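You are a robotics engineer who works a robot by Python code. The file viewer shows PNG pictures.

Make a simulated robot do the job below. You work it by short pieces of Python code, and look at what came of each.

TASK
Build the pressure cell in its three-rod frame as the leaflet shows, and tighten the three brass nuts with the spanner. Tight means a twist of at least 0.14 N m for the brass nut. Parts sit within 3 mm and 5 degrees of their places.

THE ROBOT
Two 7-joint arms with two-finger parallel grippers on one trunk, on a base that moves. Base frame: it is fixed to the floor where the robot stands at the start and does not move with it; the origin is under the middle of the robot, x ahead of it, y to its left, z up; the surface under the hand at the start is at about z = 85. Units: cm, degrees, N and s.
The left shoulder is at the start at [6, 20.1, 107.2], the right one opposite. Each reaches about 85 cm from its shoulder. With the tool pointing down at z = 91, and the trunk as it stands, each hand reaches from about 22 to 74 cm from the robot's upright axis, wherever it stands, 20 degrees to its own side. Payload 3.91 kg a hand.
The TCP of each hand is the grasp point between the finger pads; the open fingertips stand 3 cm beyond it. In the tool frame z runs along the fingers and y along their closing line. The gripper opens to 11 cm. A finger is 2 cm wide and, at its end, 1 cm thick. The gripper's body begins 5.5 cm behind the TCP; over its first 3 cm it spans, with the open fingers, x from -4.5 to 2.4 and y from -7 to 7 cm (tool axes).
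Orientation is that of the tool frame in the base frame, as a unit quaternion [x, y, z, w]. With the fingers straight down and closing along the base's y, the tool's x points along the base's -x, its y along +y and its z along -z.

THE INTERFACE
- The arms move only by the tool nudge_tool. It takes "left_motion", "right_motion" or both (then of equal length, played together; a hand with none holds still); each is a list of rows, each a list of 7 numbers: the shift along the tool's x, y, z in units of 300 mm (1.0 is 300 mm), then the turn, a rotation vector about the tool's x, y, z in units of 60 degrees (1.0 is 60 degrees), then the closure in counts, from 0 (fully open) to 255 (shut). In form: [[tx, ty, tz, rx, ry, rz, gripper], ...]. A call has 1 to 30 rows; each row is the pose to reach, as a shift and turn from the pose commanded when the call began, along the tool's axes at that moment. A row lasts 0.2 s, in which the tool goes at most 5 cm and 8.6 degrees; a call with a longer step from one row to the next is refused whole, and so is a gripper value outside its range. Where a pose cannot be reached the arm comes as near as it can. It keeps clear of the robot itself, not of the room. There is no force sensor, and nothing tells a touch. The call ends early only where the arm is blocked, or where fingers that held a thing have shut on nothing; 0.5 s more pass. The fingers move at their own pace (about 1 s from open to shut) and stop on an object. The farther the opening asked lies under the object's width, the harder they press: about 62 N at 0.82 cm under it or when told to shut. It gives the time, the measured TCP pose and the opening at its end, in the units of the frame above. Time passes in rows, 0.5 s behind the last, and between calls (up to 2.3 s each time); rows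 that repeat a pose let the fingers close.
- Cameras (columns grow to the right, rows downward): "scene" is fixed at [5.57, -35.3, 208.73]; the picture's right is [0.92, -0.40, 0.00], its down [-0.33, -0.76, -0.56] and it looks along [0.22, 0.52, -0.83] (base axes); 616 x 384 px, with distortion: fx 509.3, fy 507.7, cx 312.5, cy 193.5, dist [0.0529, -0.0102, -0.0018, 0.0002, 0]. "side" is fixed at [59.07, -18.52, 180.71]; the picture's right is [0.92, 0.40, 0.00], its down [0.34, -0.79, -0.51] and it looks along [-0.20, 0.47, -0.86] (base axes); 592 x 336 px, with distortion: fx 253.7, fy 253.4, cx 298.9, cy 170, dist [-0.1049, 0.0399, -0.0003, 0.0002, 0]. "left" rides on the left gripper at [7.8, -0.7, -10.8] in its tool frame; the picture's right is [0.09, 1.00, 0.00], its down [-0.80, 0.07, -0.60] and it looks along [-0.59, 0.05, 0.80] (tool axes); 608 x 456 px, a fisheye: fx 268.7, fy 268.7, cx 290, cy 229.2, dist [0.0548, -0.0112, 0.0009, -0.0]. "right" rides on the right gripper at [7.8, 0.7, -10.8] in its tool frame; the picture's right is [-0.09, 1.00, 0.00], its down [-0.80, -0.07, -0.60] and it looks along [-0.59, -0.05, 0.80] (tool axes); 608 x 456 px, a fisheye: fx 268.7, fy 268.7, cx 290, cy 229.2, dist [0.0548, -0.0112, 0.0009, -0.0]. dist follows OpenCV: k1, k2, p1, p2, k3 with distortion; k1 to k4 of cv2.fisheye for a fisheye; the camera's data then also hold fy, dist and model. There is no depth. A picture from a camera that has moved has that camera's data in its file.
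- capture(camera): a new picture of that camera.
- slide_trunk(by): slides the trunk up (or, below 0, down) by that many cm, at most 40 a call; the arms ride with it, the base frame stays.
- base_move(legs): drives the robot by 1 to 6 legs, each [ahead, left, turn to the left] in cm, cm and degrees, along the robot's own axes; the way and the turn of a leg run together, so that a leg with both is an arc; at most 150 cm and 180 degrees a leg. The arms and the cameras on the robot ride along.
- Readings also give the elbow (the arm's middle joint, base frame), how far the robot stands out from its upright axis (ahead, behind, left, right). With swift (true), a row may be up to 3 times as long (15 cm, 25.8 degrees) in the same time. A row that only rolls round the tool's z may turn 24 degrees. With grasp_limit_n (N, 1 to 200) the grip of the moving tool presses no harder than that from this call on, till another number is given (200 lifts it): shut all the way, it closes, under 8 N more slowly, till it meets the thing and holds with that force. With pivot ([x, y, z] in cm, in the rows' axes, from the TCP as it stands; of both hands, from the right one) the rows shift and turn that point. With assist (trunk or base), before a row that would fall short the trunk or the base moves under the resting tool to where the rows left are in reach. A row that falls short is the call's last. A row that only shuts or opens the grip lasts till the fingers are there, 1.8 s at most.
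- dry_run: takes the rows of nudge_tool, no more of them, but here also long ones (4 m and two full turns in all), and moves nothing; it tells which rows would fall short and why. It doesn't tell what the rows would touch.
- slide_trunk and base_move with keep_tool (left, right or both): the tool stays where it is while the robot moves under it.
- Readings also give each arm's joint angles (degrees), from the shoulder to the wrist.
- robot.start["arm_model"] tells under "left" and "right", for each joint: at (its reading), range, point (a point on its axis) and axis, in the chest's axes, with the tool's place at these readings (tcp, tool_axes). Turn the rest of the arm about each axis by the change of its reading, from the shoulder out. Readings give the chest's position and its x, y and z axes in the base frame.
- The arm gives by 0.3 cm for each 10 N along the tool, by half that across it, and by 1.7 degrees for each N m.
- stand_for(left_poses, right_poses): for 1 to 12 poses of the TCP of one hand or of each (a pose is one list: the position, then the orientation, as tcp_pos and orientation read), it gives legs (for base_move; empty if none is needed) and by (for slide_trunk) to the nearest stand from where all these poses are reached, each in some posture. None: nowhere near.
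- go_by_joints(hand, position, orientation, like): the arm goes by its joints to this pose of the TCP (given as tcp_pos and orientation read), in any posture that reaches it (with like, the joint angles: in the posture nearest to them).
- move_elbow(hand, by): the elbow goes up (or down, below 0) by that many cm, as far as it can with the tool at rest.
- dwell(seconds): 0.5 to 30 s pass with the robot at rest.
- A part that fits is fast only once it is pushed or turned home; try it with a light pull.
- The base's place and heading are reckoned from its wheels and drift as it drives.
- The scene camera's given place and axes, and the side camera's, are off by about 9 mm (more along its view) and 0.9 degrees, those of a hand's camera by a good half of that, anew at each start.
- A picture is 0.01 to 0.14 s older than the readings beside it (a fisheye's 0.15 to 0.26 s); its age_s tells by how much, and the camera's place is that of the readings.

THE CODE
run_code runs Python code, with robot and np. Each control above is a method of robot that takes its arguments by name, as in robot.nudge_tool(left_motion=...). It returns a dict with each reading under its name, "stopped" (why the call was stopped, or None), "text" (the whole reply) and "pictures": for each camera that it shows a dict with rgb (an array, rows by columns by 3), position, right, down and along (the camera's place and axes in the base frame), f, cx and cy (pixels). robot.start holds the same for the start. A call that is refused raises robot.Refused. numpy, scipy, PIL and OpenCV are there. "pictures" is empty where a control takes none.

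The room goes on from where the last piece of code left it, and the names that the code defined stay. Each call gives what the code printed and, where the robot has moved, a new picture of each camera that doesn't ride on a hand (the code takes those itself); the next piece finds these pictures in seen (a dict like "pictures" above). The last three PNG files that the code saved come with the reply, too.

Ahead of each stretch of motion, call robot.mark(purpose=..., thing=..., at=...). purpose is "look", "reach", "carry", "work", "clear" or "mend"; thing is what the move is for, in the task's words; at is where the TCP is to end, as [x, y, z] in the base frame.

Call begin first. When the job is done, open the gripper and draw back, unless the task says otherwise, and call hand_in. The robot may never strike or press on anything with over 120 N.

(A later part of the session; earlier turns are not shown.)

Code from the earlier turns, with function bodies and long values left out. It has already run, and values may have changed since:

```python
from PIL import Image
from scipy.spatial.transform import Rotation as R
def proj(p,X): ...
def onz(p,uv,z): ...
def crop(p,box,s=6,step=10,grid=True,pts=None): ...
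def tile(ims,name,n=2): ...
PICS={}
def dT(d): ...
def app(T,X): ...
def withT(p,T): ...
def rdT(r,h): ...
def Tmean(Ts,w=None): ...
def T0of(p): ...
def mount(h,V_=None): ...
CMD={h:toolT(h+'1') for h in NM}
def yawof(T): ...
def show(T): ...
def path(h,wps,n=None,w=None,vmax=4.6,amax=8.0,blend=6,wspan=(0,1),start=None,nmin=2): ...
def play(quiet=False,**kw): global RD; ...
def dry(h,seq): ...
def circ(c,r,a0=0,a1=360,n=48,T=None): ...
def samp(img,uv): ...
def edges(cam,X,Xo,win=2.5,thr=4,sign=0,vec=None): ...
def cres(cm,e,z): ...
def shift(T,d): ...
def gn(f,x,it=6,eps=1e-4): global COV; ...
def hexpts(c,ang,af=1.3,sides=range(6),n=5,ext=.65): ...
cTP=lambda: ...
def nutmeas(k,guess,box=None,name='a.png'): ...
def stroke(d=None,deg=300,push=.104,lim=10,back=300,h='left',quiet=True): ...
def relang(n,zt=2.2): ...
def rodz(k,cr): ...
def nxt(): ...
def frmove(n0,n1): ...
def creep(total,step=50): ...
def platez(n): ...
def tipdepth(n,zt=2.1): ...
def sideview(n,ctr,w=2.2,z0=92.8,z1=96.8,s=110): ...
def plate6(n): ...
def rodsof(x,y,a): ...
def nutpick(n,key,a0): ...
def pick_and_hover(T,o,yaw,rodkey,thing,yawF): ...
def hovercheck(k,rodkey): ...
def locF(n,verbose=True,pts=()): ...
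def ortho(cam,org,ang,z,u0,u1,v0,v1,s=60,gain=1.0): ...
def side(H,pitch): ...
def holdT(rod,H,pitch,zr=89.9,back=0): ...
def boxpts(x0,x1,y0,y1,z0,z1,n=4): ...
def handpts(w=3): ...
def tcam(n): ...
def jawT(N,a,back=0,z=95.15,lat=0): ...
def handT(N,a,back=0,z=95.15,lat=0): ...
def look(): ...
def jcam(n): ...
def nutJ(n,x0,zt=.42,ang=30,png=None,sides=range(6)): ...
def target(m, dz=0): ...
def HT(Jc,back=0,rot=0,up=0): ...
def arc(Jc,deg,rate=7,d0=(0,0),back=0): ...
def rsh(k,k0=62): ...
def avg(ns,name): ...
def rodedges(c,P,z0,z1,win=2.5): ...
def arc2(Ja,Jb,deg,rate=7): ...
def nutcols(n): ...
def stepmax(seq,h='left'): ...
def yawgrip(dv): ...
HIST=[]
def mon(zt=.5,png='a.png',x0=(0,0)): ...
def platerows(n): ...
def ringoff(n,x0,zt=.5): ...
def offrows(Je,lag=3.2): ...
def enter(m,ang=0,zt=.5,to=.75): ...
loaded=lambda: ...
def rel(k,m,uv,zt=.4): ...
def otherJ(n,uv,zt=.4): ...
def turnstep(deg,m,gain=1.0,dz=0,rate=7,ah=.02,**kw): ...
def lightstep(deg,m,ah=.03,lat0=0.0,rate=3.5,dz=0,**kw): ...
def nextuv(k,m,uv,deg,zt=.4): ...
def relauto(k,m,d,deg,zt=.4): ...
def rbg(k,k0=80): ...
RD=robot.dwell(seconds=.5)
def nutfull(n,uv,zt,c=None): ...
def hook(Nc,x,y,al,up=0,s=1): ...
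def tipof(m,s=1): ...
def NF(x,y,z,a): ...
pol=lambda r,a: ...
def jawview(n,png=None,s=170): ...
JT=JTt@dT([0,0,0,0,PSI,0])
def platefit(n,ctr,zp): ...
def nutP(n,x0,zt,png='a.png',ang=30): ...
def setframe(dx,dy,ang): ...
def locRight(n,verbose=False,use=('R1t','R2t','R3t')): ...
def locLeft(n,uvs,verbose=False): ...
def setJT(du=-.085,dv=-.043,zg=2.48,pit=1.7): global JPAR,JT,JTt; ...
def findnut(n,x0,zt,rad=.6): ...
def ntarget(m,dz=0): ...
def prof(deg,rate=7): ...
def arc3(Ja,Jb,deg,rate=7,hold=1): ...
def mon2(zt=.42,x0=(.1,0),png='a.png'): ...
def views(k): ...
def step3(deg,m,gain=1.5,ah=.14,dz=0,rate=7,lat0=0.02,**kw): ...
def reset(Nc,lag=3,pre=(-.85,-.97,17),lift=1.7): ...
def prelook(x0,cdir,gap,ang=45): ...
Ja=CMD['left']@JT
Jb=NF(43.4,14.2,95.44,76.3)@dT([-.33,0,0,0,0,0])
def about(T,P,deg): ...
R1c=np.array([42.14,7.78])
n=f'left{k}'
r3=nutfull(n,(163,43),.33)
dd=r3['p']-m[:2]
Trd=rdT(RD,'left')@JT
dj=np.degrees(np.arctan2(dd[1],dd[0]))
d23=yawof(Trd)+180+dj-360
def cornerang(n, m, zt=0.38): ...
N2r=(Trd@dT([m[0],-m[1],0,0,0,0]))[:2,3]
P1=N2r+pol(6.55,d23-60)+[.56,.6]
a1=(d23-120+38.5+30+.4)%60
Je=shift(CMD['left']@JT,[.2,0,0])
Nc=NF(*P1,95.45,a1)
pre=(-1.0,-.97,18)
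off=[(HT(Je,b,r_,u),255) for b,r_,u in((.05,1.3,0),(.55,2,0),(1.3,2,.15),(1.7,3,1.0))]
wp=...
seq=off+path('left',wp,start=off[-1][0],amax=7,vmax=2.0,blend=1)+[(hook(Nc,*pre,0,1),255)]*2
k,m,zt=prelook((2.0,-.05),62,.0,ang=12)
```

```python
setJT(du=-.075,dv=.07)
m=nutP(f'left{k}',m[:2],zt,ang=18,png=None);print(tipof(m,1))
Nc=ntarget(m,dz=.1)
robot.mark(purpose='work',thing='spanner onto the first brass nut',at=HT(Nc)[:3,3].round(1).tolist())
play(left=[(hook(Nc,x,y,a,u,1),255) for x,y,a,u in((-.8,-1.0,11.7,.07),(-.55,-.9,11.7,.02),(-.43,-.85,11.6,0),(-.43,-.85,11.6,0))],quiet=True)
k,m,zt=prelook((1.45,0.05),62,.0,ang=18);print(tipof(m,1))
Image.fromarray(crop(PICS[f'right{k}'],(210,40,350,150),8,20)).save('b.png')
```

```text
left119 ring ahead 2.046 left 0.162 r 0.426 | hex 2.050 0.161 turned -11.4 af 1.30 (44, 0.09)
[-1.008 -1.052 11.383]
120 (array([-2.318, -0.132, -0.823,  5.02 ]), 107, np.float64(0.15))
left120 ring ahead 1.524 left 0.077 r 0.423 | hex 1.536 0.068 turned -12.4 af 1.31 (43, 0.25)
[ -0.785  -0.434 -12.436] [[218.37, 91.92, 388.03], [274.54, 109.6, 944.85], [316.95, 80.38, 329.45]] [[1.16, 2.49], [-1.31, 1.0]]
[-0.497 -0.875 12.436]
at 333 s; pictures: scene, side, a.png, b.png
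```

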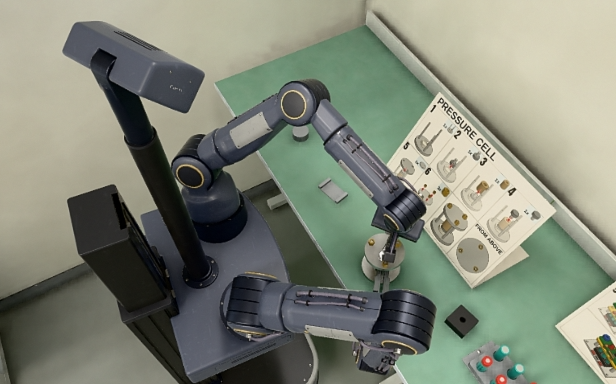

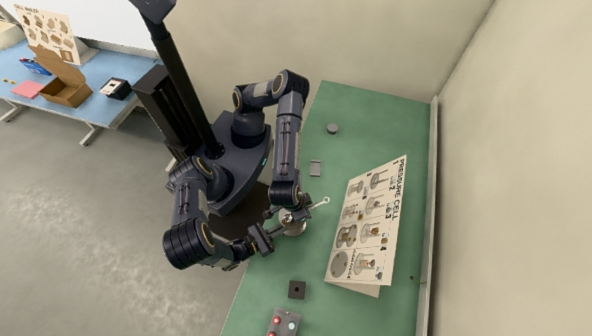

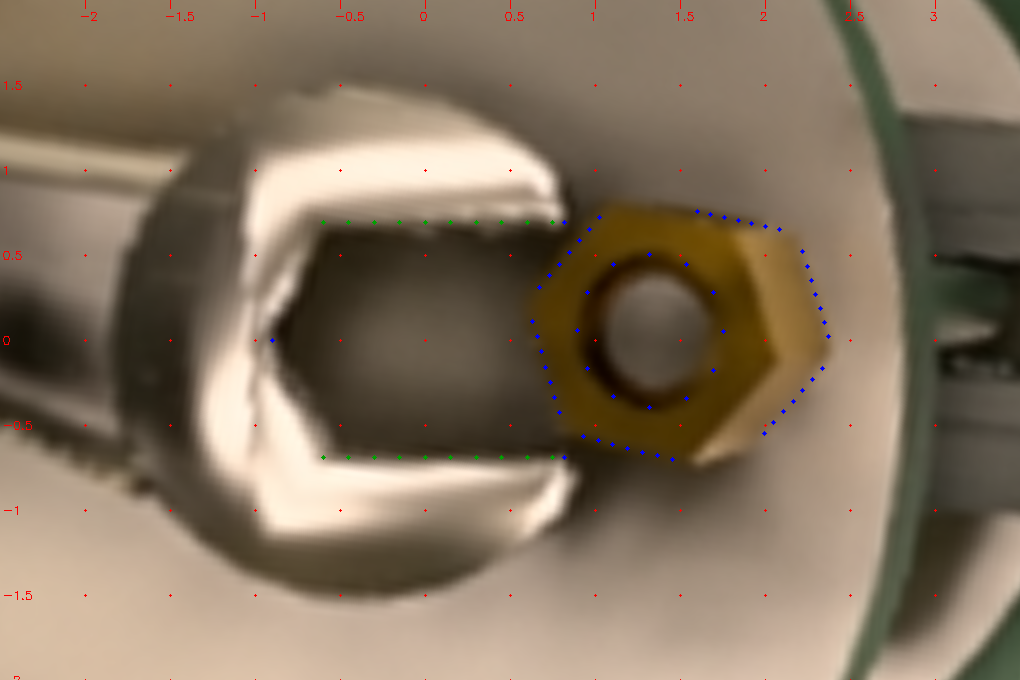

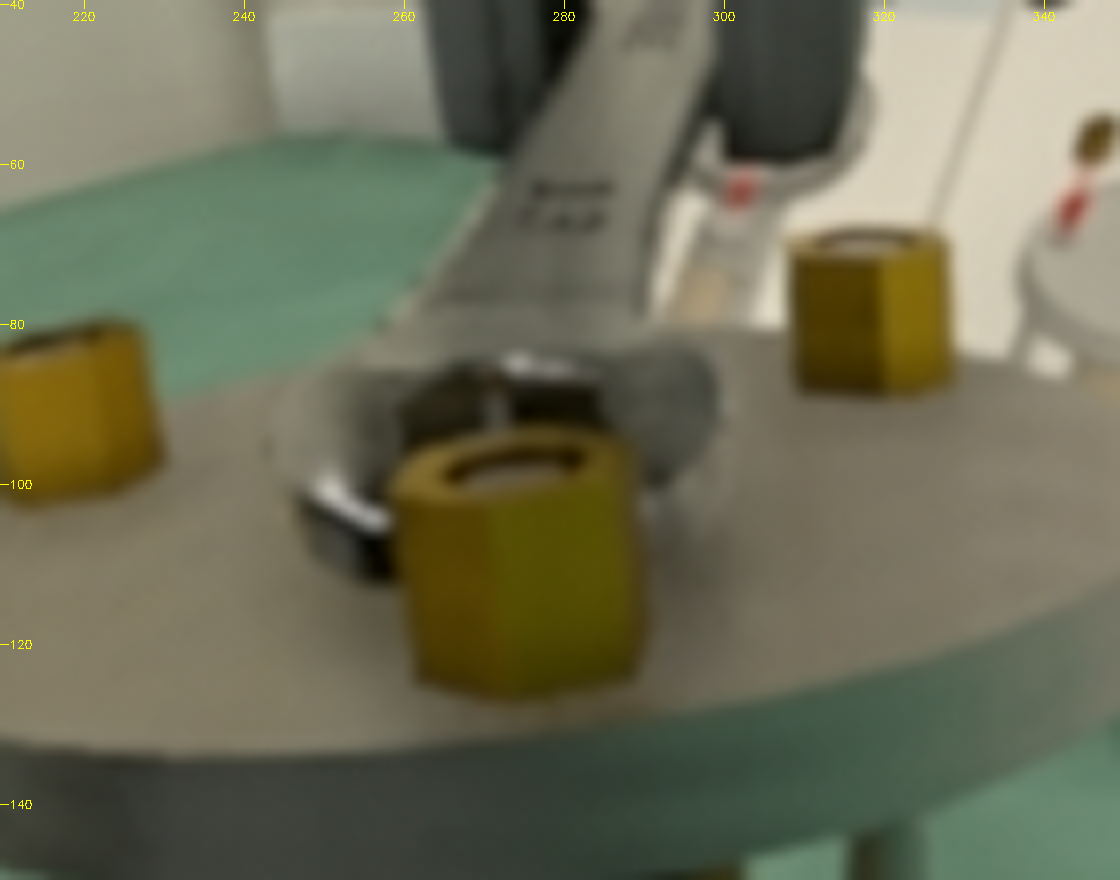

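```python
Nc=ntarget((m[0],m[1],-11.7))
play(left=[(hook(Nc,*p,0,1),255) for p in[(-.35,-.77,11.6),(-.27,-.57,10.8),(-.24,-.53,7.5),(-.18,-.55,3.5),(-.05,-.62,.5),(.1,-.65,0),(.1,-.65,0)]],quiet=True)
k=look();m=nutP(f'left{k}',findnut(f'left{k}',(.85,0),zt,.35),zt);print(k,tipof(m,1),nutcols(f'right{k}'),rbg(k,119)[:2])
Image.fromarray(crop(PICS[f'right{k}'],(210,40,350,150),8,20)).save('b.png')
```

```text
left121 ring ahead 0.733 left -0.033 r 0.424 | hex 0.767 -0.042 turned -3.5 af 1.32 (40, 0.14)
121 [ 0.156 -0.628  3.519] [[218.35, 91.96, 384.33], [275.1, 111.27, 897.44], [318.9, 80.2, 309.23]] [[-0.02, 0.03], [0.07, -0.0]]
at 334 s; pictures: scene, side, a.png, b.png
```

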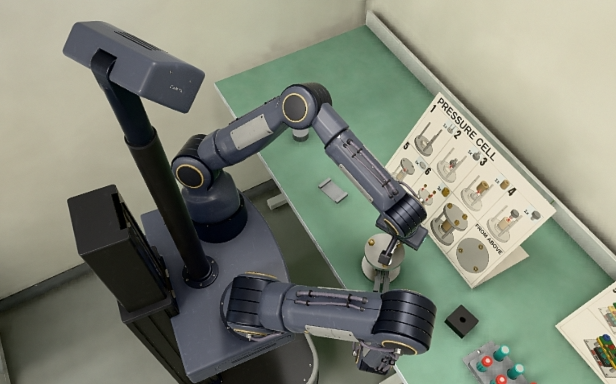

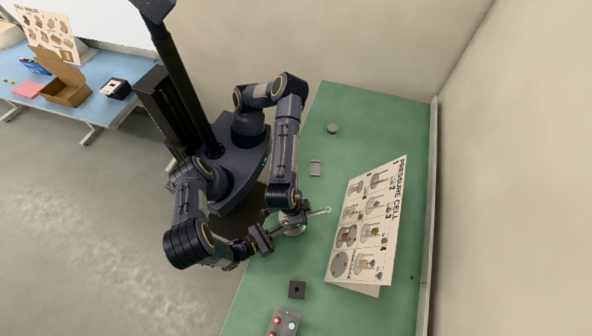

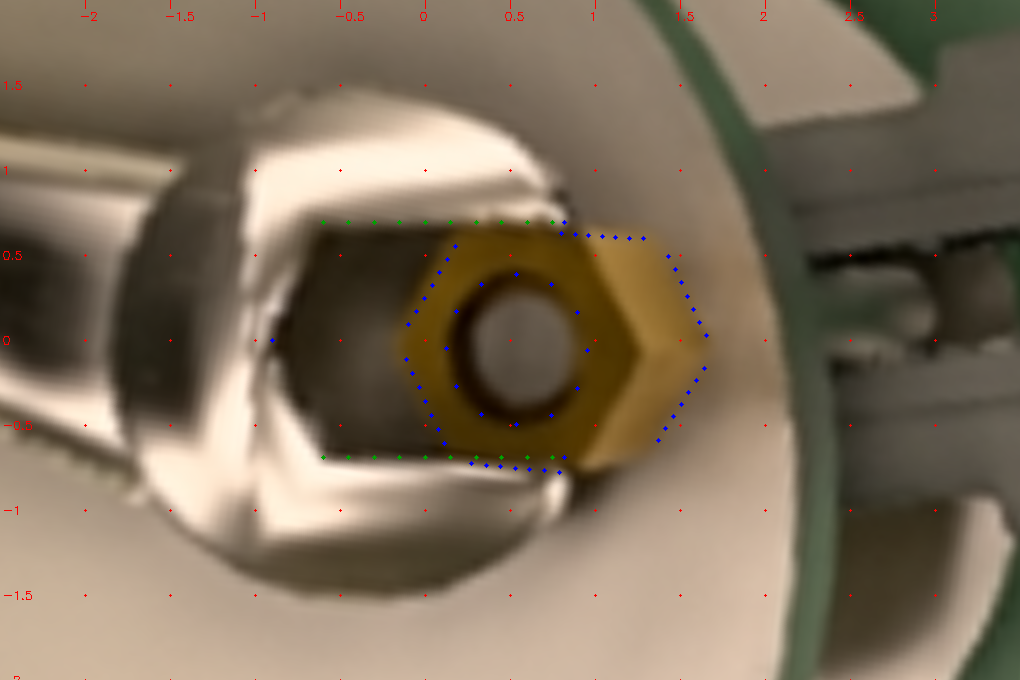

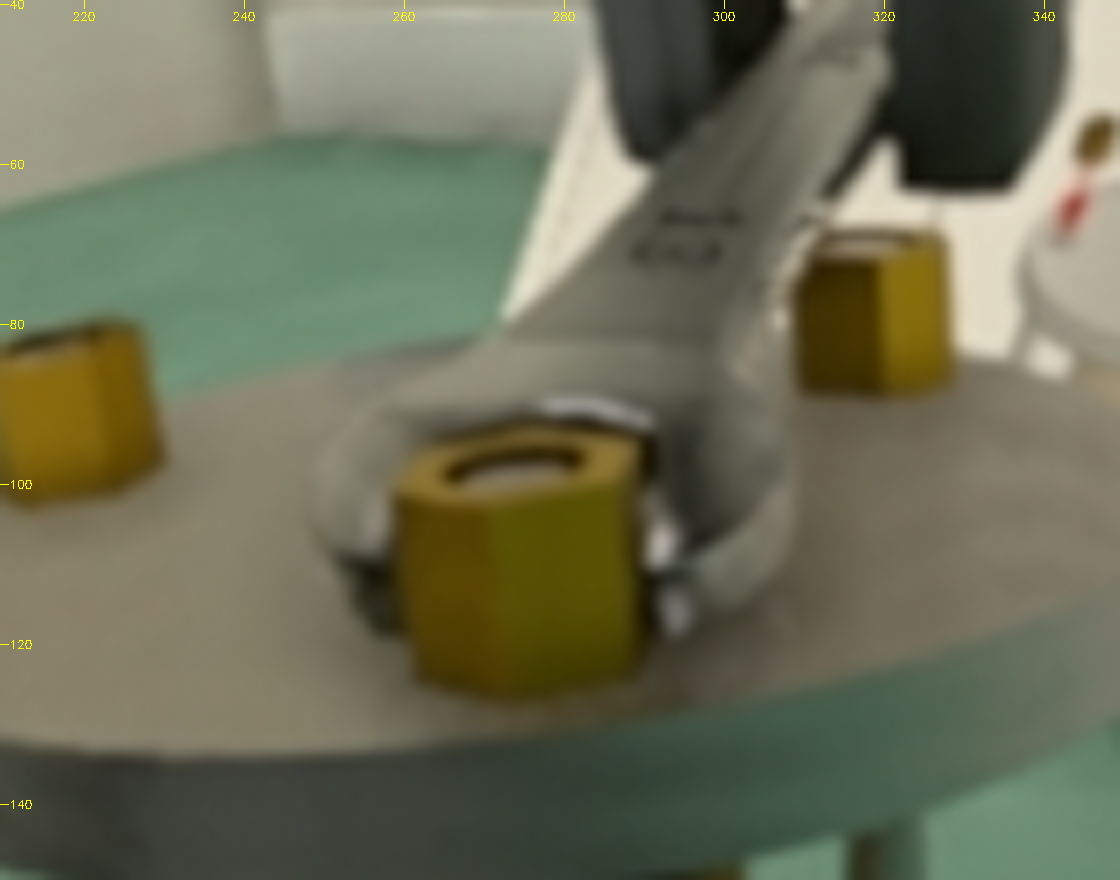

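```python
Jc=ntarget((m[0]-.2,m[1]+.02,-2.5));print(show(Jc))
robot.mark(purpose='work',thing='tighten the first brass nut with the spanner',at=HT(Jc,0,40)[:3,3].round(1).tolist())
ref=nutcols(f'right{k}')
play(left=[(HT(Jc,b,r_),255) for b,r_ in((.38,-1),(.08,0))]+arc3(Jc,Jc,15),quiet=True)
k,m,nc=mon2(zt=.38,x0=(.2,0))
for i in range(4):
    if abs(m[1])>.12 or abs(nc[0][0]-ref[0][0])>.8: break
    step3(14,m,gain=1,lat0=0,ah=.22)
    k,m,nc=mon2(zt=.38,x0=(.2,0.03))
views(k)
```

```text
[42.54, 7.93, 95.35, 44.91, -0.45, -0.15]
left122 ring ahead 0.168 left 0.002 r 0.425 | hex 0.199 0.002 turned 3.4 af 1.26 (40, 0.12)
122 a 29.9 rd-cmd [-0.35 -0.55 -0.22  0.39  0.62  0.08] pivot [42.4   7.85] w 1.27 0.79 nuts [[235.41, 86.6], [274.05, 110.95], [335.86, 81.35]] R [-0.21 -0.15 -0.   -0.41] bg [[1.05, 2.82], [-2.67, 1.49]]
at 336 s; pictures: scene, side, a.png, b.png, c.png
```

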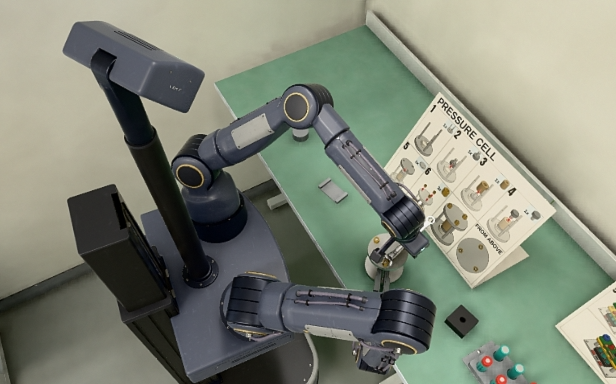

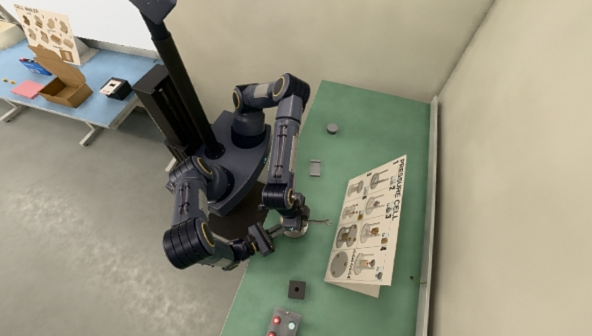

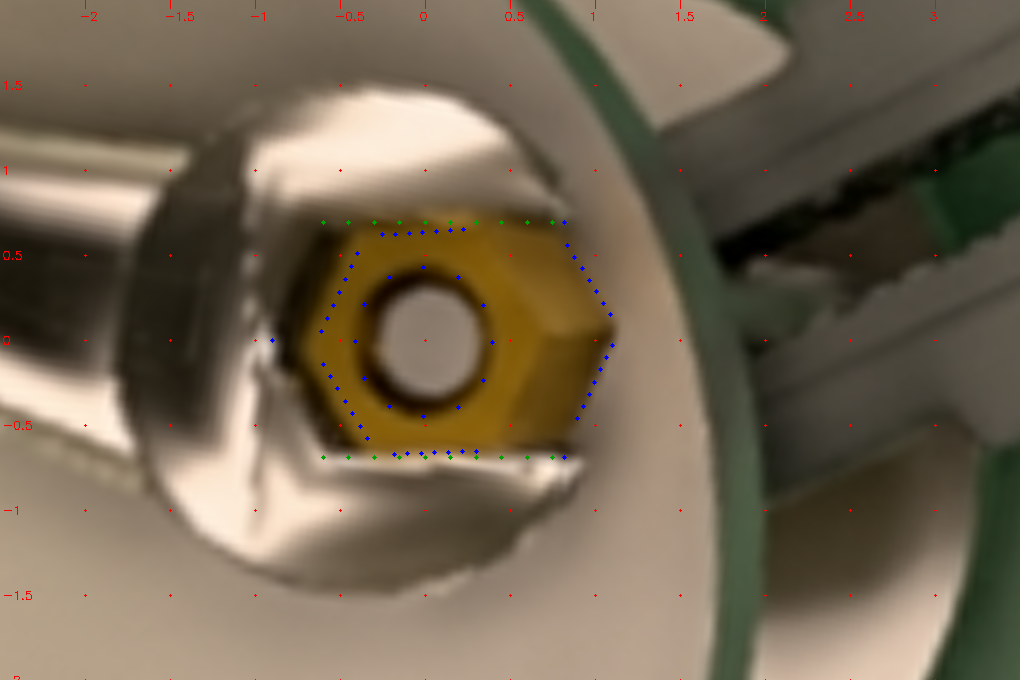

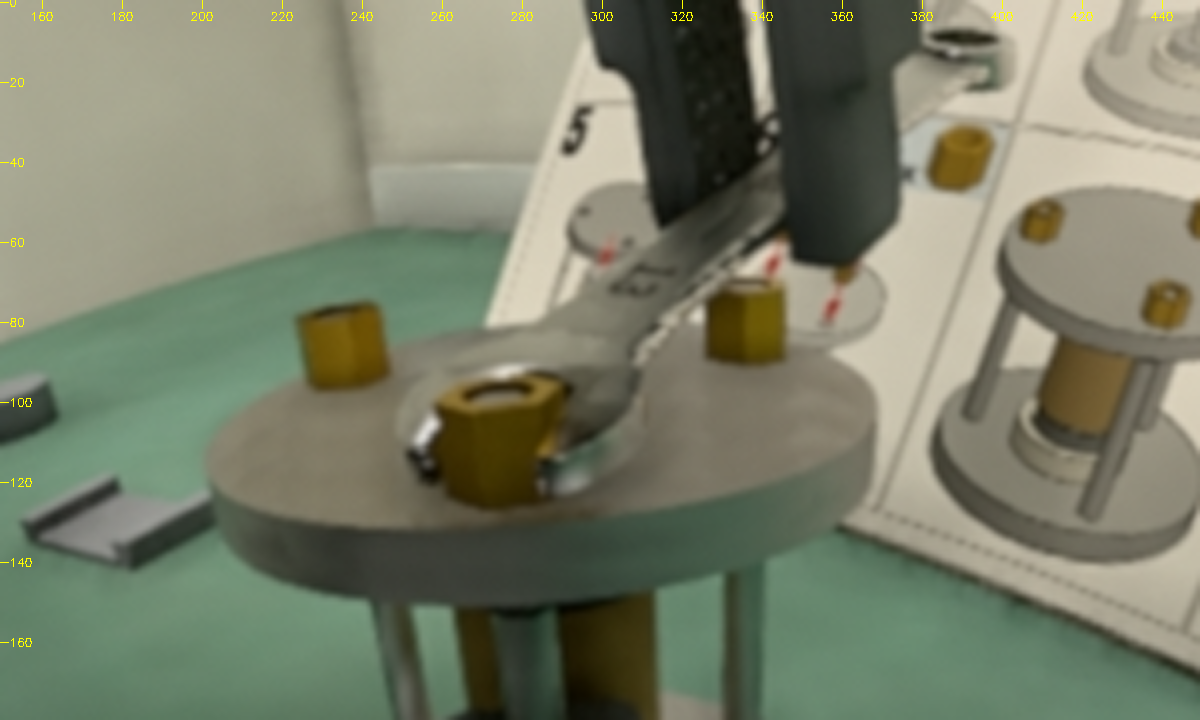

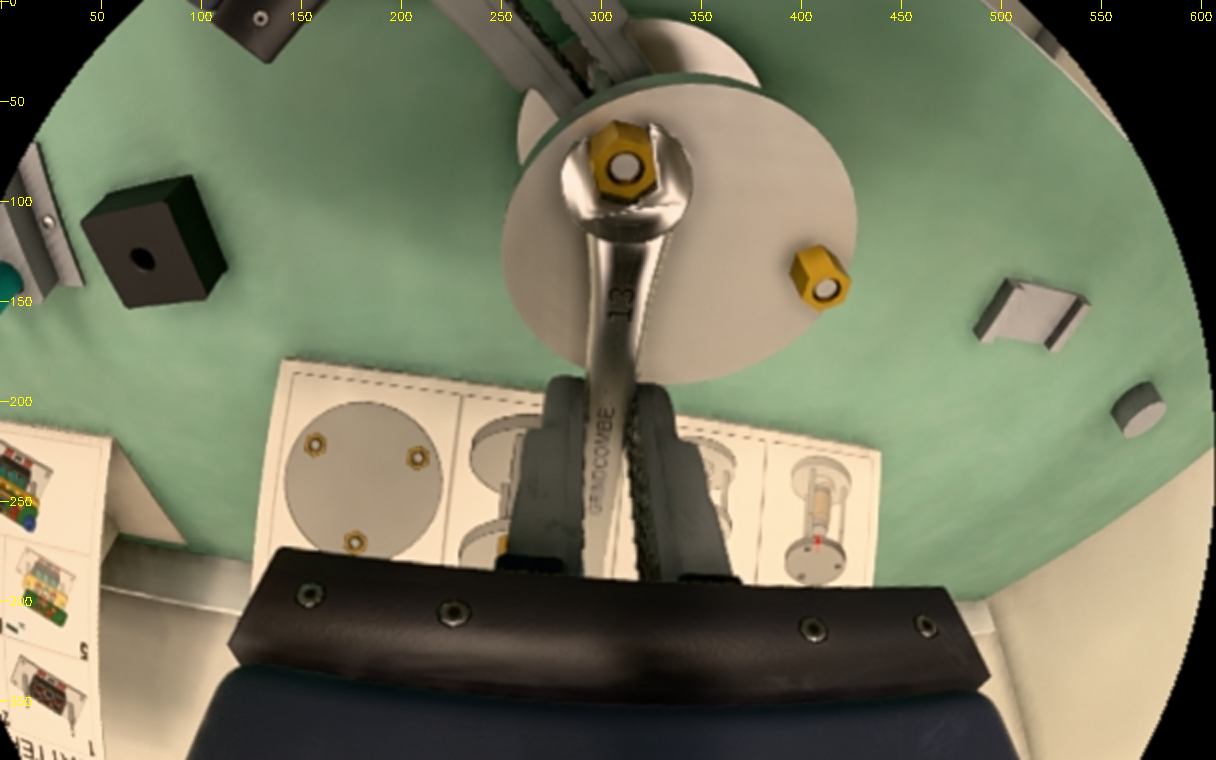

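```python
for n,lst in(('left119',(('1',(302,43)),('2',(386,137)),('3',(266,161)))),('left113',(('1',(175,116)),('3',(268,185)))),('left122',(('2',(413,144)),)),('left112',(('3',(190,135)),)),('left114',(('3',(397,157)),))):
    for nm,uv in lst: print(n,nm,nutfull(n,uv,.33))
def nutortho(n,uv,zt=.33,s=220):
    c=jcam(n);r=nutfull(n,uv,zt);v=c['position'][:2]-r['p'];return ortho(c,r['p'],np.degrees(np.arctan2(v[1],v[0])),zt,-.9,.9,-.9,.9,s=s)
tile([nutortho('left113',(175,116)),nutortho('left122',(413,144)),nutortho('left112',(190,135)),nutortho('left119',(302,43)),nutortho('left119',(386,137)),nutortho('left119',(266,161))],'a.png',3)
ims=[]
for j in(119,122):
    nc=nutcols(f'right{j}')
    for q in(nc[1],nc[0],nc[2]): x,y=int(q[0]),int(q[1]);ims.append(crop(PICS[f'right{j}'],(x-20,y-20,x+20,y+20),10,10))
tile(ims,'b.png',3)
```

```text
left119 1 {'p': array([2.056, 0.164]), 'r': np.float64(0.426), 'ri': np.float64(0.305), 'dep': np.float64(0.085), 'tan': 0.29, 'n': np.float64(12.2), 'res': 0.2}
left119 2 {'p': array([-3.393, -3.485]), 'r': np.float64(0.424), 'ri': np.float64(0.299), 'dep': np.float64(0.039), 'tan': 0.85, 'n': np.float64(9.2), 'res': 0.27}
left119 3 {'p': array([-3.82,  3.08]), 'r': np.float64(0.42), 'ri': np.float64(0.298), 'dep': np.float64(0.033), 'tan': 0.84, 'n': np.float64(29.8), 'res': 0.06}
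left113 1 {'p': array([0.096, 6.654]), 'r': np.float64(0.425), 'ri': np.float64(0.306), 'dep': np.float64(0.049), 'tan': 0.72, 'n': np.float64(13.3), 'res': 0.26}
left113 3 {'p': array([-5.662,  3.392]), 'r': np.float64(0.421), 'ri': np.float64(0.303), 'dep': np.float64(0.051), 'tan': 1.01, 'n': np.float64(26.3), 'res': 0.1}
left122 2 {'p': array([-4.063, -5.107]), 'r': np.float64(0.428), 'ri': np.float64(0.303), 'dep': np.float64(0.054), 'tan': 0.97, 'n': np.float64(17.6), 'res': 0.29}
left112 3 {'p': array([-1.188,  6.458]), 'r': np.float64(0.424), 'ri': np.float64(0.308), 'dep': np.float64(0.038), 'tan': 0.78, 'n': np.float64(36.5), 'res': 0.06}
left114 3 {'p': array([-4.908, -4.234]), 'r': np.float64(0.423), 'ri': np.float64(0.296), 'dep': np.float64(0.025), 'tan': 1.0, 'n': np.float64(35.6), 'res': 0.1}
at 336 s; pictures: a.png, b.png
```

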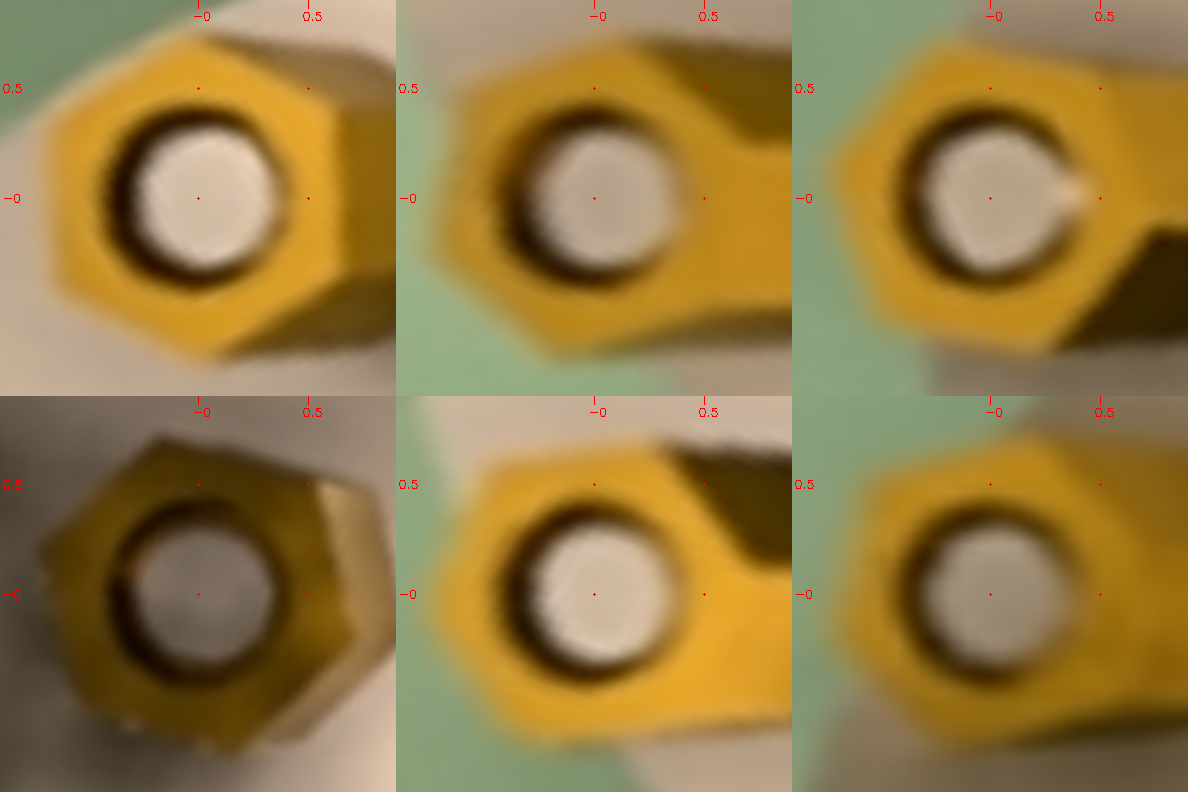

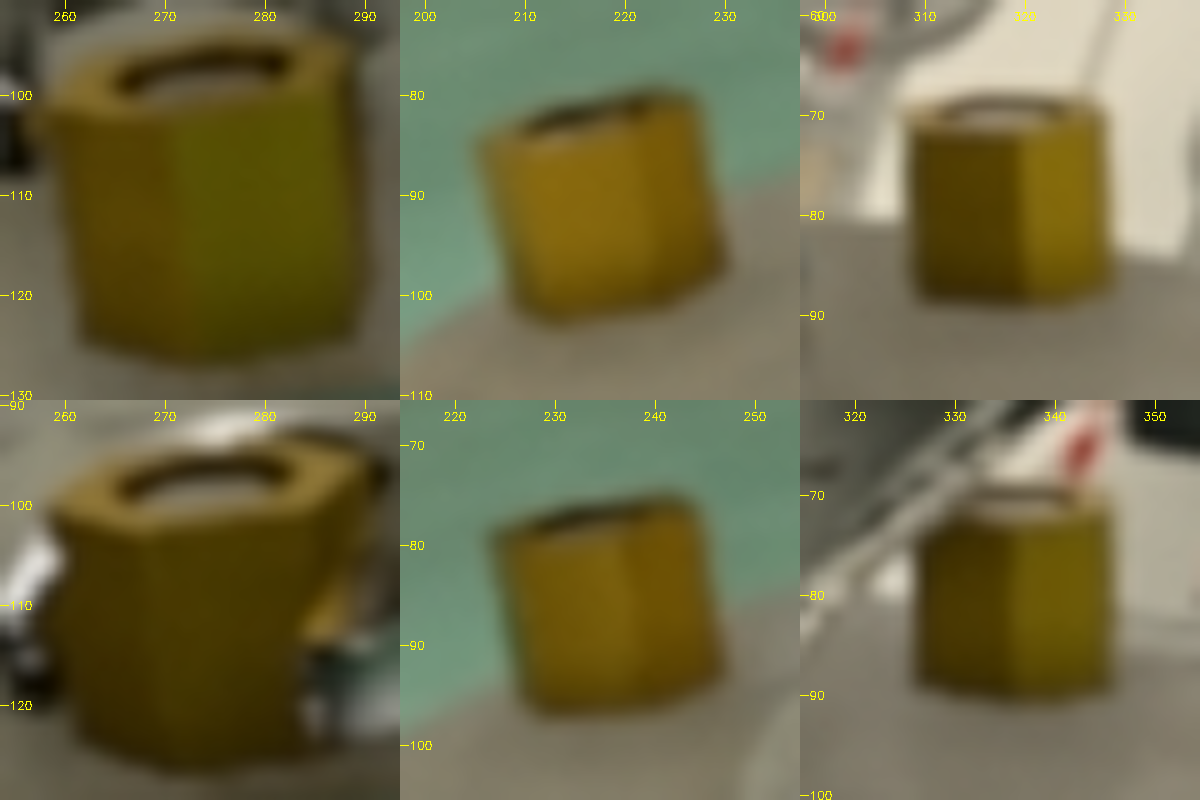

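```python
import io,contextlib
def levelcam(n):
    p=PICS[n];return withT(p,T0of(p)@mount('left'))
def hexfit(c,uv,zt,angs=(0,15,30,45)):
    z=np.r_[np.ravel(onz(c,np.array([uv],float),zt)),.42]
    for w in (4,2,1.5):
        e=edges(c,circ(z[:3],z[3],0,360),circ(z[:3],z[3]+.1,0,360),w,5,vec=(1,0,-.6))
        for sc in(2,.4):
            W=1/np.sqrt(1+(cres(c,e,z)/sc)**2);z[[0,1,3]]=gn(lambda y:cres(c,e,np.array([y[0],y[1],zt,y[2]]))*W,z[[0,1,3]])
    def model(y):
        o=[]
        for X,nn in hexpts(np.array([y[0],y[1],zt]),y[2],y[3],n=7,ext=.7):
            if nn@(c['position']-X[3])>0: X=X-[0,0,1.2]
            o.append((X,nn))
        return o
    best=None
    for a0 in angs:
        y=np.array([z[0],z[1],a0,1.3])
        try:
            for w in(2.5,1.5,1.5,1.2):
                E=[edges(c,X,X+.1*nn,w,3,vec=(-.3,0,1)) for X,nn in model(y)]
                def f(v):
                    r=[]
                    for (X,nn),e in zip(model(v),E):
                        if len(e):u=proj(c,X[[0,-1]]);t=u[1]-u[0];t/=np.linalg.norm(t);r+=list((e-u[0])@[t[1],-t[0]])
                    return np.r_[r,(v[:2]-z[:2])*20]
                for j in range(2):
                    W=1/np.sqrt(1+(f(y)/(.8 if w>2 else .3))**2);y=gn(lambda v:f(v)*W,y,3)
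            sc=(np.mean(np.abs(f(y)))+.05)/len(W)**2
            if best is None or sc<best[0]:best=(sc,y,len(W),np.mean(np.abs(f(y))))
        except Exception as e_: pass
    return z[:2],best[1][2],best[2],round(best[3],2)
BASEDIR={('1','2'):60,('1','3'):0,('2','3'):-60}
def nutangles(n,uvs):
    c=levelcam(n);F={k_:hexfit(c,uv,95.56) for k_,uv in uvs.items()};ks=sorted(F);fa=[]
    for (a,b),o in BASEDIR.items():
        if a in F and b in F: d=F[b][0]-F[a][0];fa.append(np.degrees(np.arctan2(d[1],d[0]))-o)
    fa=np.mean(fa);print(n,'frame %.1f'%fa,{k_:(round((F[k_][1]-fa)%60,1),F[k_][2],F[k_][3]) for k_ in ks});return fa,F
for n,uvs in(('left66',{'1':(204,160),'2':(180,27)}),('left80',{'1':(199,159),'2':(176,24)}),('left105',{'1':(184,135),'3':(313,86)}),('left106',{'2':(299,34),'3':(160,91)}),('left113',{'1':(175,116),'3':(268,185)}),('left118',{'2':(312,82),'3':(163,43)}),('left119',{'1':(302,43),'2':(386,137),'3':(266,161)}),('left122',{'1':(312,84),'2':(413,144)})): nutangles(n,uvs)
r2=nutfull('left122',(413,144),.38);d=r2['p']-m[:2];print('now: corner',cornerang('left122',m),'n-frame',(30+cornerang('left122',m)-(np.degrees(np.arctan2(d[1],d[0]))-60))%60)
```

```text
left66 frame 38.0 {'1': (np.float64(40.2), 44, np.float64(0.14)), '2': (np.float64(15.9), 41, np.float64(0.12))}
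left80 frame 37.2 {'1': (np.float64(40.0), 40, np.float64(0.12)), '2': (np.float64(16.0), 44, np.float64(0.09))}
left105 frame 31.9 {'1': (np.float64(39.2), 42, np.float64(0.13)), '3': (np.float64(51.9), 38, np.float64(0.41))}
left106 frame 33.2 {'2': (np.float64(12.7), 43, np.float64(0.07)), '3': (np.float64(55.5), 44, np.float64(0.07))}
left113 frame 31.1 {'1': (np.float64(43.8), 44, np.float64(0.08)), '3': (np.float64(55.6), 44, np.float64(0.15))}
left118 frame 31.9 {'2': (np.float64(29.6), 41, np.float64(0.36)), '3': (np.float64(57.1), 42, np.float64(0.14))}
left119 frame 32.5 {'1': (np.float64(44.9), 44, np.float64(0.14)), '2': (np.float64(28.3), 41, np.float64(0.13)), '3': (np.float64(56.1), 44, np.float64(0.08))}
left122 frame 20.8 {'1': (np.float64(42.8), 39, np.float64(0.19)), '2': (np.float64(27.8), 44, np.float64(0.08))}
now: corner 4.0 n-frame 43.48371335712682
at 336 s; pictures: none, as the robot has not moved
```

```python
def nutcols(n):
    a=np.asarray(PICS[n]['rgb'],float);g=(a[...,0]*.6+a[...,1]*.4-a[...,2])/(a[...,0]*.6+a[...,1]*.4+a[...,2]+1);o=[]
    for (x0,y0,x1,y1) in((190,68,257,106),(250,88,300,135),(297,66,365,96)):
        w=np.clip((g[y0:y1,x0:x1]-.25)/.3,0,1)+1e-9;yy,xx=np.mgrid[y0:y1,x0:x1];o.append([(w*xx).sum()/w.sum(),(w*yy).sum()/w.sum(),w.sum()])
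    return np.round(o,2).tolist()
Ja=CMD['left']@JT
sl=[(CMD['left'],255)]*2+arc3(Ja,Ja,6,rate=2.5)
play(left=sl,right=[(CMD['right'],255)],grasp_limit_n=200,quiet=True)
k,m,nc=mon2(zt=.38,x0=(.2,0.03));views(k)
def rel1(k,m,guess):
    c=jcam(f'left{k}');best=None
    for a in np.arange(guess-3,guess+10,.5):
        X=np.r_[np.array(m[:2])+pol(6.55,a),.38];g=samp(c['rgb'],proj(c,np.vstack([circ(X,.55,0,345,24),circ(X,.2,0,345,24)]))[None])[0];y=g[:,0]-g[:,2];sc=y[:24].mean()-y[24:].mean()
        if best is None or sc>best[0]:best=(sc,X)
    r2=nutfull(f'left{k}',proj(c,best[1])[0],.38);d=r2['p']-m[:2];a=np.degrees(np.arctan2(d[1],d[0]));ca=cornerang(f'left{k}',m)
    print('other nut dir %.2f, minus spanner yaw %.2f, corner %.1f, minus nut %.1f'%(a,a-np.degrees(m[1]/6.75),ca,a-ca));return a
rel1(122,HIST[-2][1],-131);g1=rel1(k,m,-130)
```

```text
left123 ring ahead 0.174 left 0.041 r 0.424 | hex 0.201 0.042 turned 4.2 af 1.26 (43, 0.15)
123 a 23.9 rd-cmd [-0.39 -0.63 -0.17  0.54  0.87  0.04] pivot [42.4   7.83] w 1.28 0.74 nuts [[244.18, 84.84], [272.28, 110.1], [344.01, 82.22]] R [-0.31 -0.37  0.01 -0.16] bg [[0.57, 1.83], [-2.45, 1.67]]
other nut dir -129.48, minus spanner yaw -129.50, corner 4.0, minus nut -133.5
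other nut dir -128.40, minus spanner yaw -128.75, corner 5.0, minus nut -133.4
at 338 s; pictures: scene, side, a.png, b.png, c.png
```

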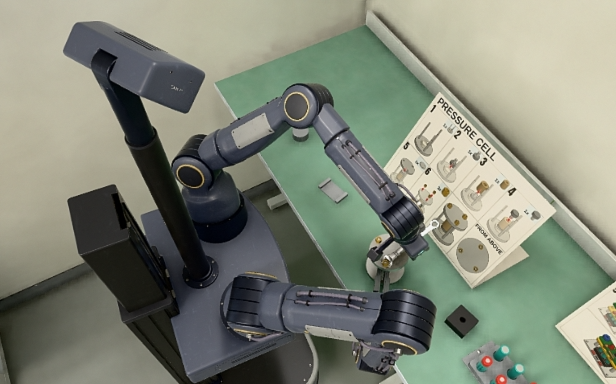

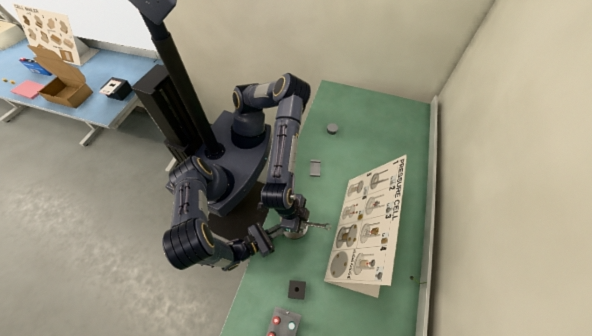

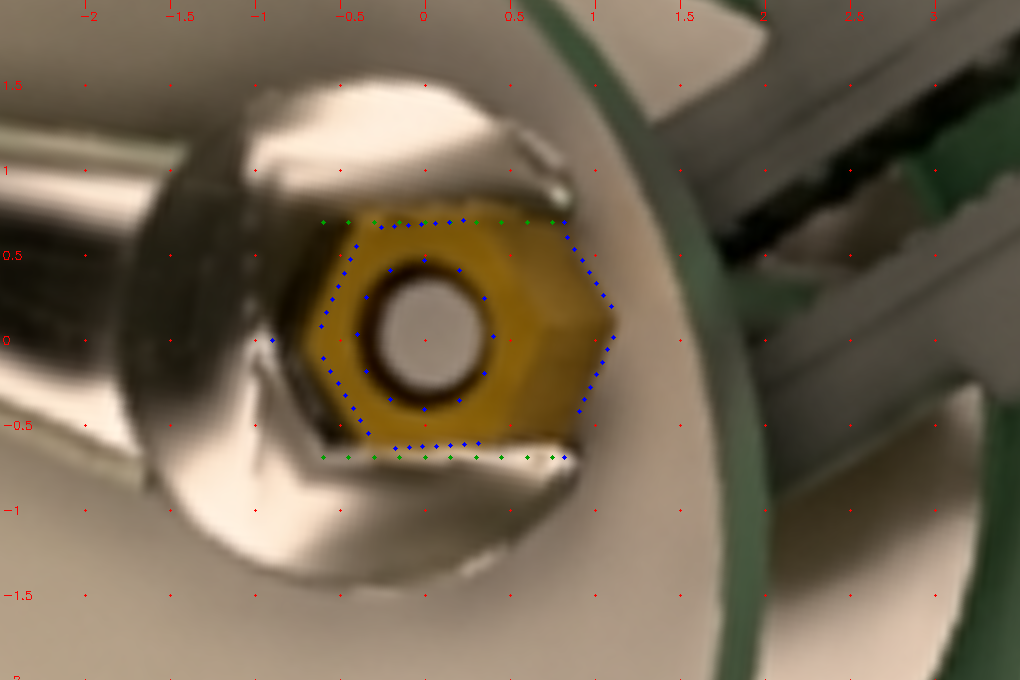

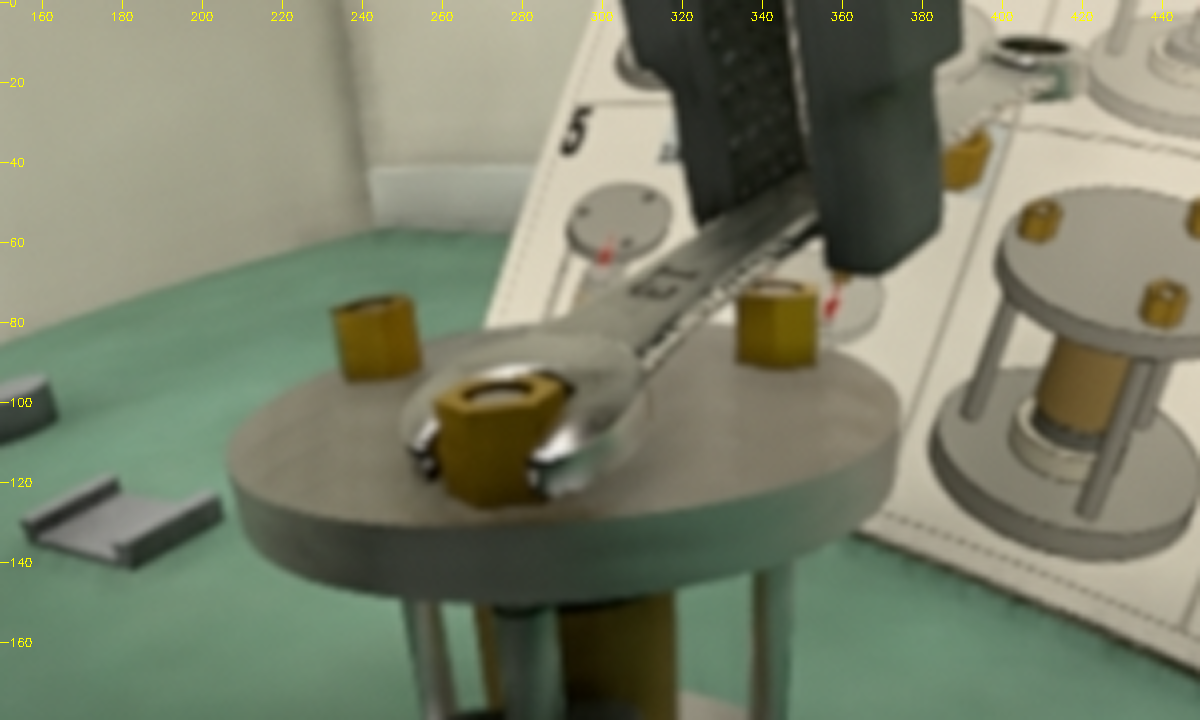

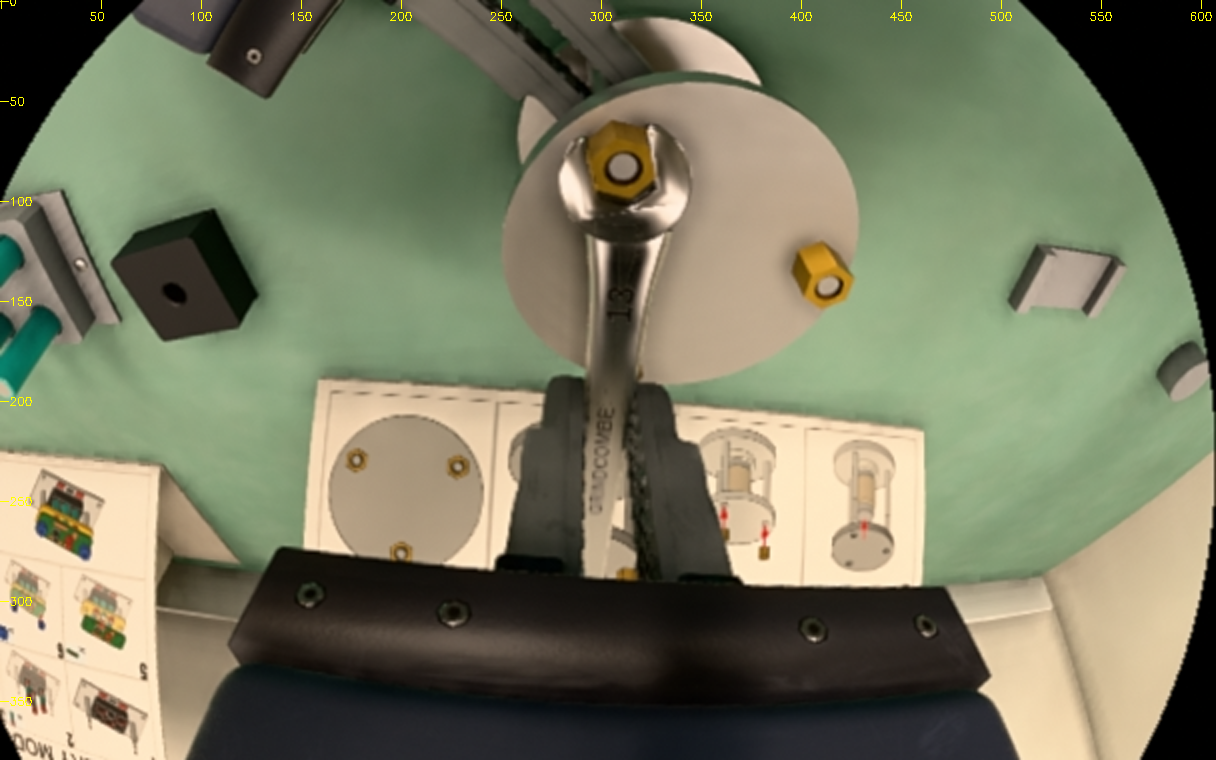

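```python
def nut1ang(n):
    a=np.asarray(PICS[n]['rgb'],np.float32);o=[]
    xs=np.arange(252,298,.125)
    prs=[]
    for y in range(106,120):
        prs.append(samp(a,np.stack([xs+(y-112)*.085,np.full_like(xs,y)],-1)[None])[0])
    p=np.mean(prs,0);b=p[:,2];g=p[:,1]-.6*p[:,0];db=b[12:]-b[:-12];xx=xs[6:-6]
    def pk(d,lo,hi):
        s=(xx>lo)&(xx<hi);d=np.where(s,d,0);w=np.clip(d-.6*d.max(),0,None);return (w*xx).sum()/w.sum(),d.max()
    L,_=pk(-db,255,266);Rr,_=pk(db,284,296);dg=p[12:,1]-p[:-12,1];E,st=pk(dg,265.5,279)
    return np.degrees(np.arcsin((E-(L+Rr)/2)/16.9)),Rr-L,st
for j in(59,60,62,67,68,69,70,74,81,82,85,86,88,91,92,93,96,99,102,105,106,107,108,109,110,111,112,113,115,116,117,118,119,120,121):
    nc=nutcols(f'right{j}');a,w,st=nut1ang(f'right{j}');f2=(nc[0][0]-208.6)/1.6;f3=(nc[2][0]-307)/1.8;fr=f2 if j<106 else f3
    print(j,'edge %.1f'%a,'w %.1f st %.0f'%(w,st),'frame cw %.1f / %.1f'%(f2,f3),'nut vs frame %.1f'%(a+fr))
```

```text
59 edge -9.9 w 29.8 st 13 frame cw -0.1 / 0.8 nut vs frame -10.0
60 edge -9.0 w 29.5 st 12 frame cw 0.0 / 0.6 nut vs frame -9.0
62 edge -8.4 w 29.2 st 14 frame cw -0.0 / 0.7 nut vs frame -8.5
67 edge -9.2 w 29.7 st 9 frame cw 0.2 / 0.8 nut vs frame -9.1
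68 edge -9.2 w 29.5 st 14 frame cw 0.2 / 1.4 nut vs frame -9.0
69 edge -10.2 w 30.0 st 14 frame cw 0.1 / 2.2 nut vs frame -10.1
70 edge -10.1 w 30.1 st 7 frame cw 0.2 / 1.4 nut vs frame -9.9
74 edge -10.3 w 30.0 st 13 frame cw 0.1 / -0.1 nut vs frame -10.2
81 edge -8.8 w 29.3 st 7 frame cw 0.3 / 1.0 nut vs frame -8.5
82 edge -9.9 w 30.0 st 13 frame cw 0.3 / 1.0 nut vs frame -9.7
85 edge -12.7 w 30.6 st 10 frame cw 2.0 / 2.6 nut vs frame -10.6
86 edge -12.7 w 30.5 st 10 frame cw 2.0 / 3.3 nut vs frame -10.7
88 edge -15.2 w 30.5 st 3 frame cw 2.1 / 2.8 nut vs frame -13.1
91 edge -13.6 w 30.5 st 7 frame cw 2.1 / 0.5 nut vs frame -11.5
92 edge -14.1 w 30.5 st 6 frame cw 2.1 / 1.0 nut vs frame -12.0
93 edge -15.2 w 30.7 st 6 frame cw 2.9 / 3.1 nut vs frame -12.3
96 edge -17.7 w 30.9 st 4 frame cw 3.3 / 5.0 nut vs frame -14.4
99 edge -17.9 w 31.0 st 3 frame cw 4.0 / 6.7 nut vs frame -13.9
102 edge -26.9 w 31.4 st 1 frame cw 6.2 / 9.2 nut vs frame -20.6
105 edge -16.9 w 31.4 st 1 frame cw 6.4 / 9.2 nut vs frame -10.5
106 edge -15.6 w 31.0 st 8 frame cw 6.4 / 7.4 nut vs frame -8.2
107 edge -15.1 w 30.9 st 7 frame cw 6.6 / 7.5 nut vs frame -7.6
108 edge -13.9 w 30.7 st 8 frame cw 6.4 / 7.4 nut vs frame -6.5
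109 edge -14.0 w 30.7 st 9 frame cw 6.3 / 7.4 nut vs frame -6.6
110 edge -13.3 w 30.6 st 9 frame cw 6.4 / 7.4 nut vs frame -5.9
111 edge -13.7 w 30.6 st 9 frame cw 6.2 / 7.4 nut vs frame -6.3
112 edge -13.3 w 30.6 st 9 frame cw 5.1 / 7.4 nut vs frame -5.9
113 edge -16.6 w 30.6 st 4 frame cw 3.4 / 7.4 nut vs frame -9.2
115 edge -15.3 w 30.8 st 6 frame cw 6.9 / 8.4 nut vs frame -6.9
116 edge -15.3 w 30.8 st 5 frame cw 6.5 / 8.4 nut vs frame -6.9
117 edge -10.3 w 32.2 st 1 frame cw 18.8 / 18.6 nut vs frame 8.3
118 edge -14.0 w 30.6 st 5 frame cw 6.5 / 7.5 nut vs frame -6.6
119 edge -13.3 w 30.5 st 6 frame cw 6.5 / 7.2 nut vs frame -6.1
120 edge -13.1 w 30.2 st 6 frame cw 6.1 / 7.2 nut vs frame -5.9
121 edge -12.1 w 32.7 st 6 frame cw 6.1 / 7.3 nut vs frame -4.8
at 338 s; pictures: none, as the robot has not moved
```

```python
Ja=CMD['left']@JT;Jb=Ja@dT([0,.05,0,0,0,0])
seq=arc3(Ja,Jb,-22.5,rate=5)
robot.mark(purpose='mend',thing='turn the frame back to its place',at=seq[-1][0][:3,3].round(1).tolist())
play(left=seq,quiet=True)
k,m,nc=mon2(zt=.38,x0=(.2,0));views(k);g1=rel1(k,m,-143)
```

```text
left124 ring ahead 0.045 left -0.067 r 0.418 | hex 0.028 -0.030 turned -0.8 af 1.37 (37, 0.23)
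124 a 46.4 rd-cmd [-0.55 -0.75 -0.04 -1.02  0.73 -0.32] pivot [42.44  7.99] w 1.27 0.74 nuts [[244.35, 84.63], [273.44, 110.77], [344.5, 81.89]] R [-0.28 -0.37  0.01 -0.05] bg [[0.68, 2.76], [-1.86, 1.41]]
other nut dir -139.31, minus spanner yaw -138.74, corner -4.0, minus nut -135.3
at 339 s; pictures: scene, side, a.png, b.png, c.png
```

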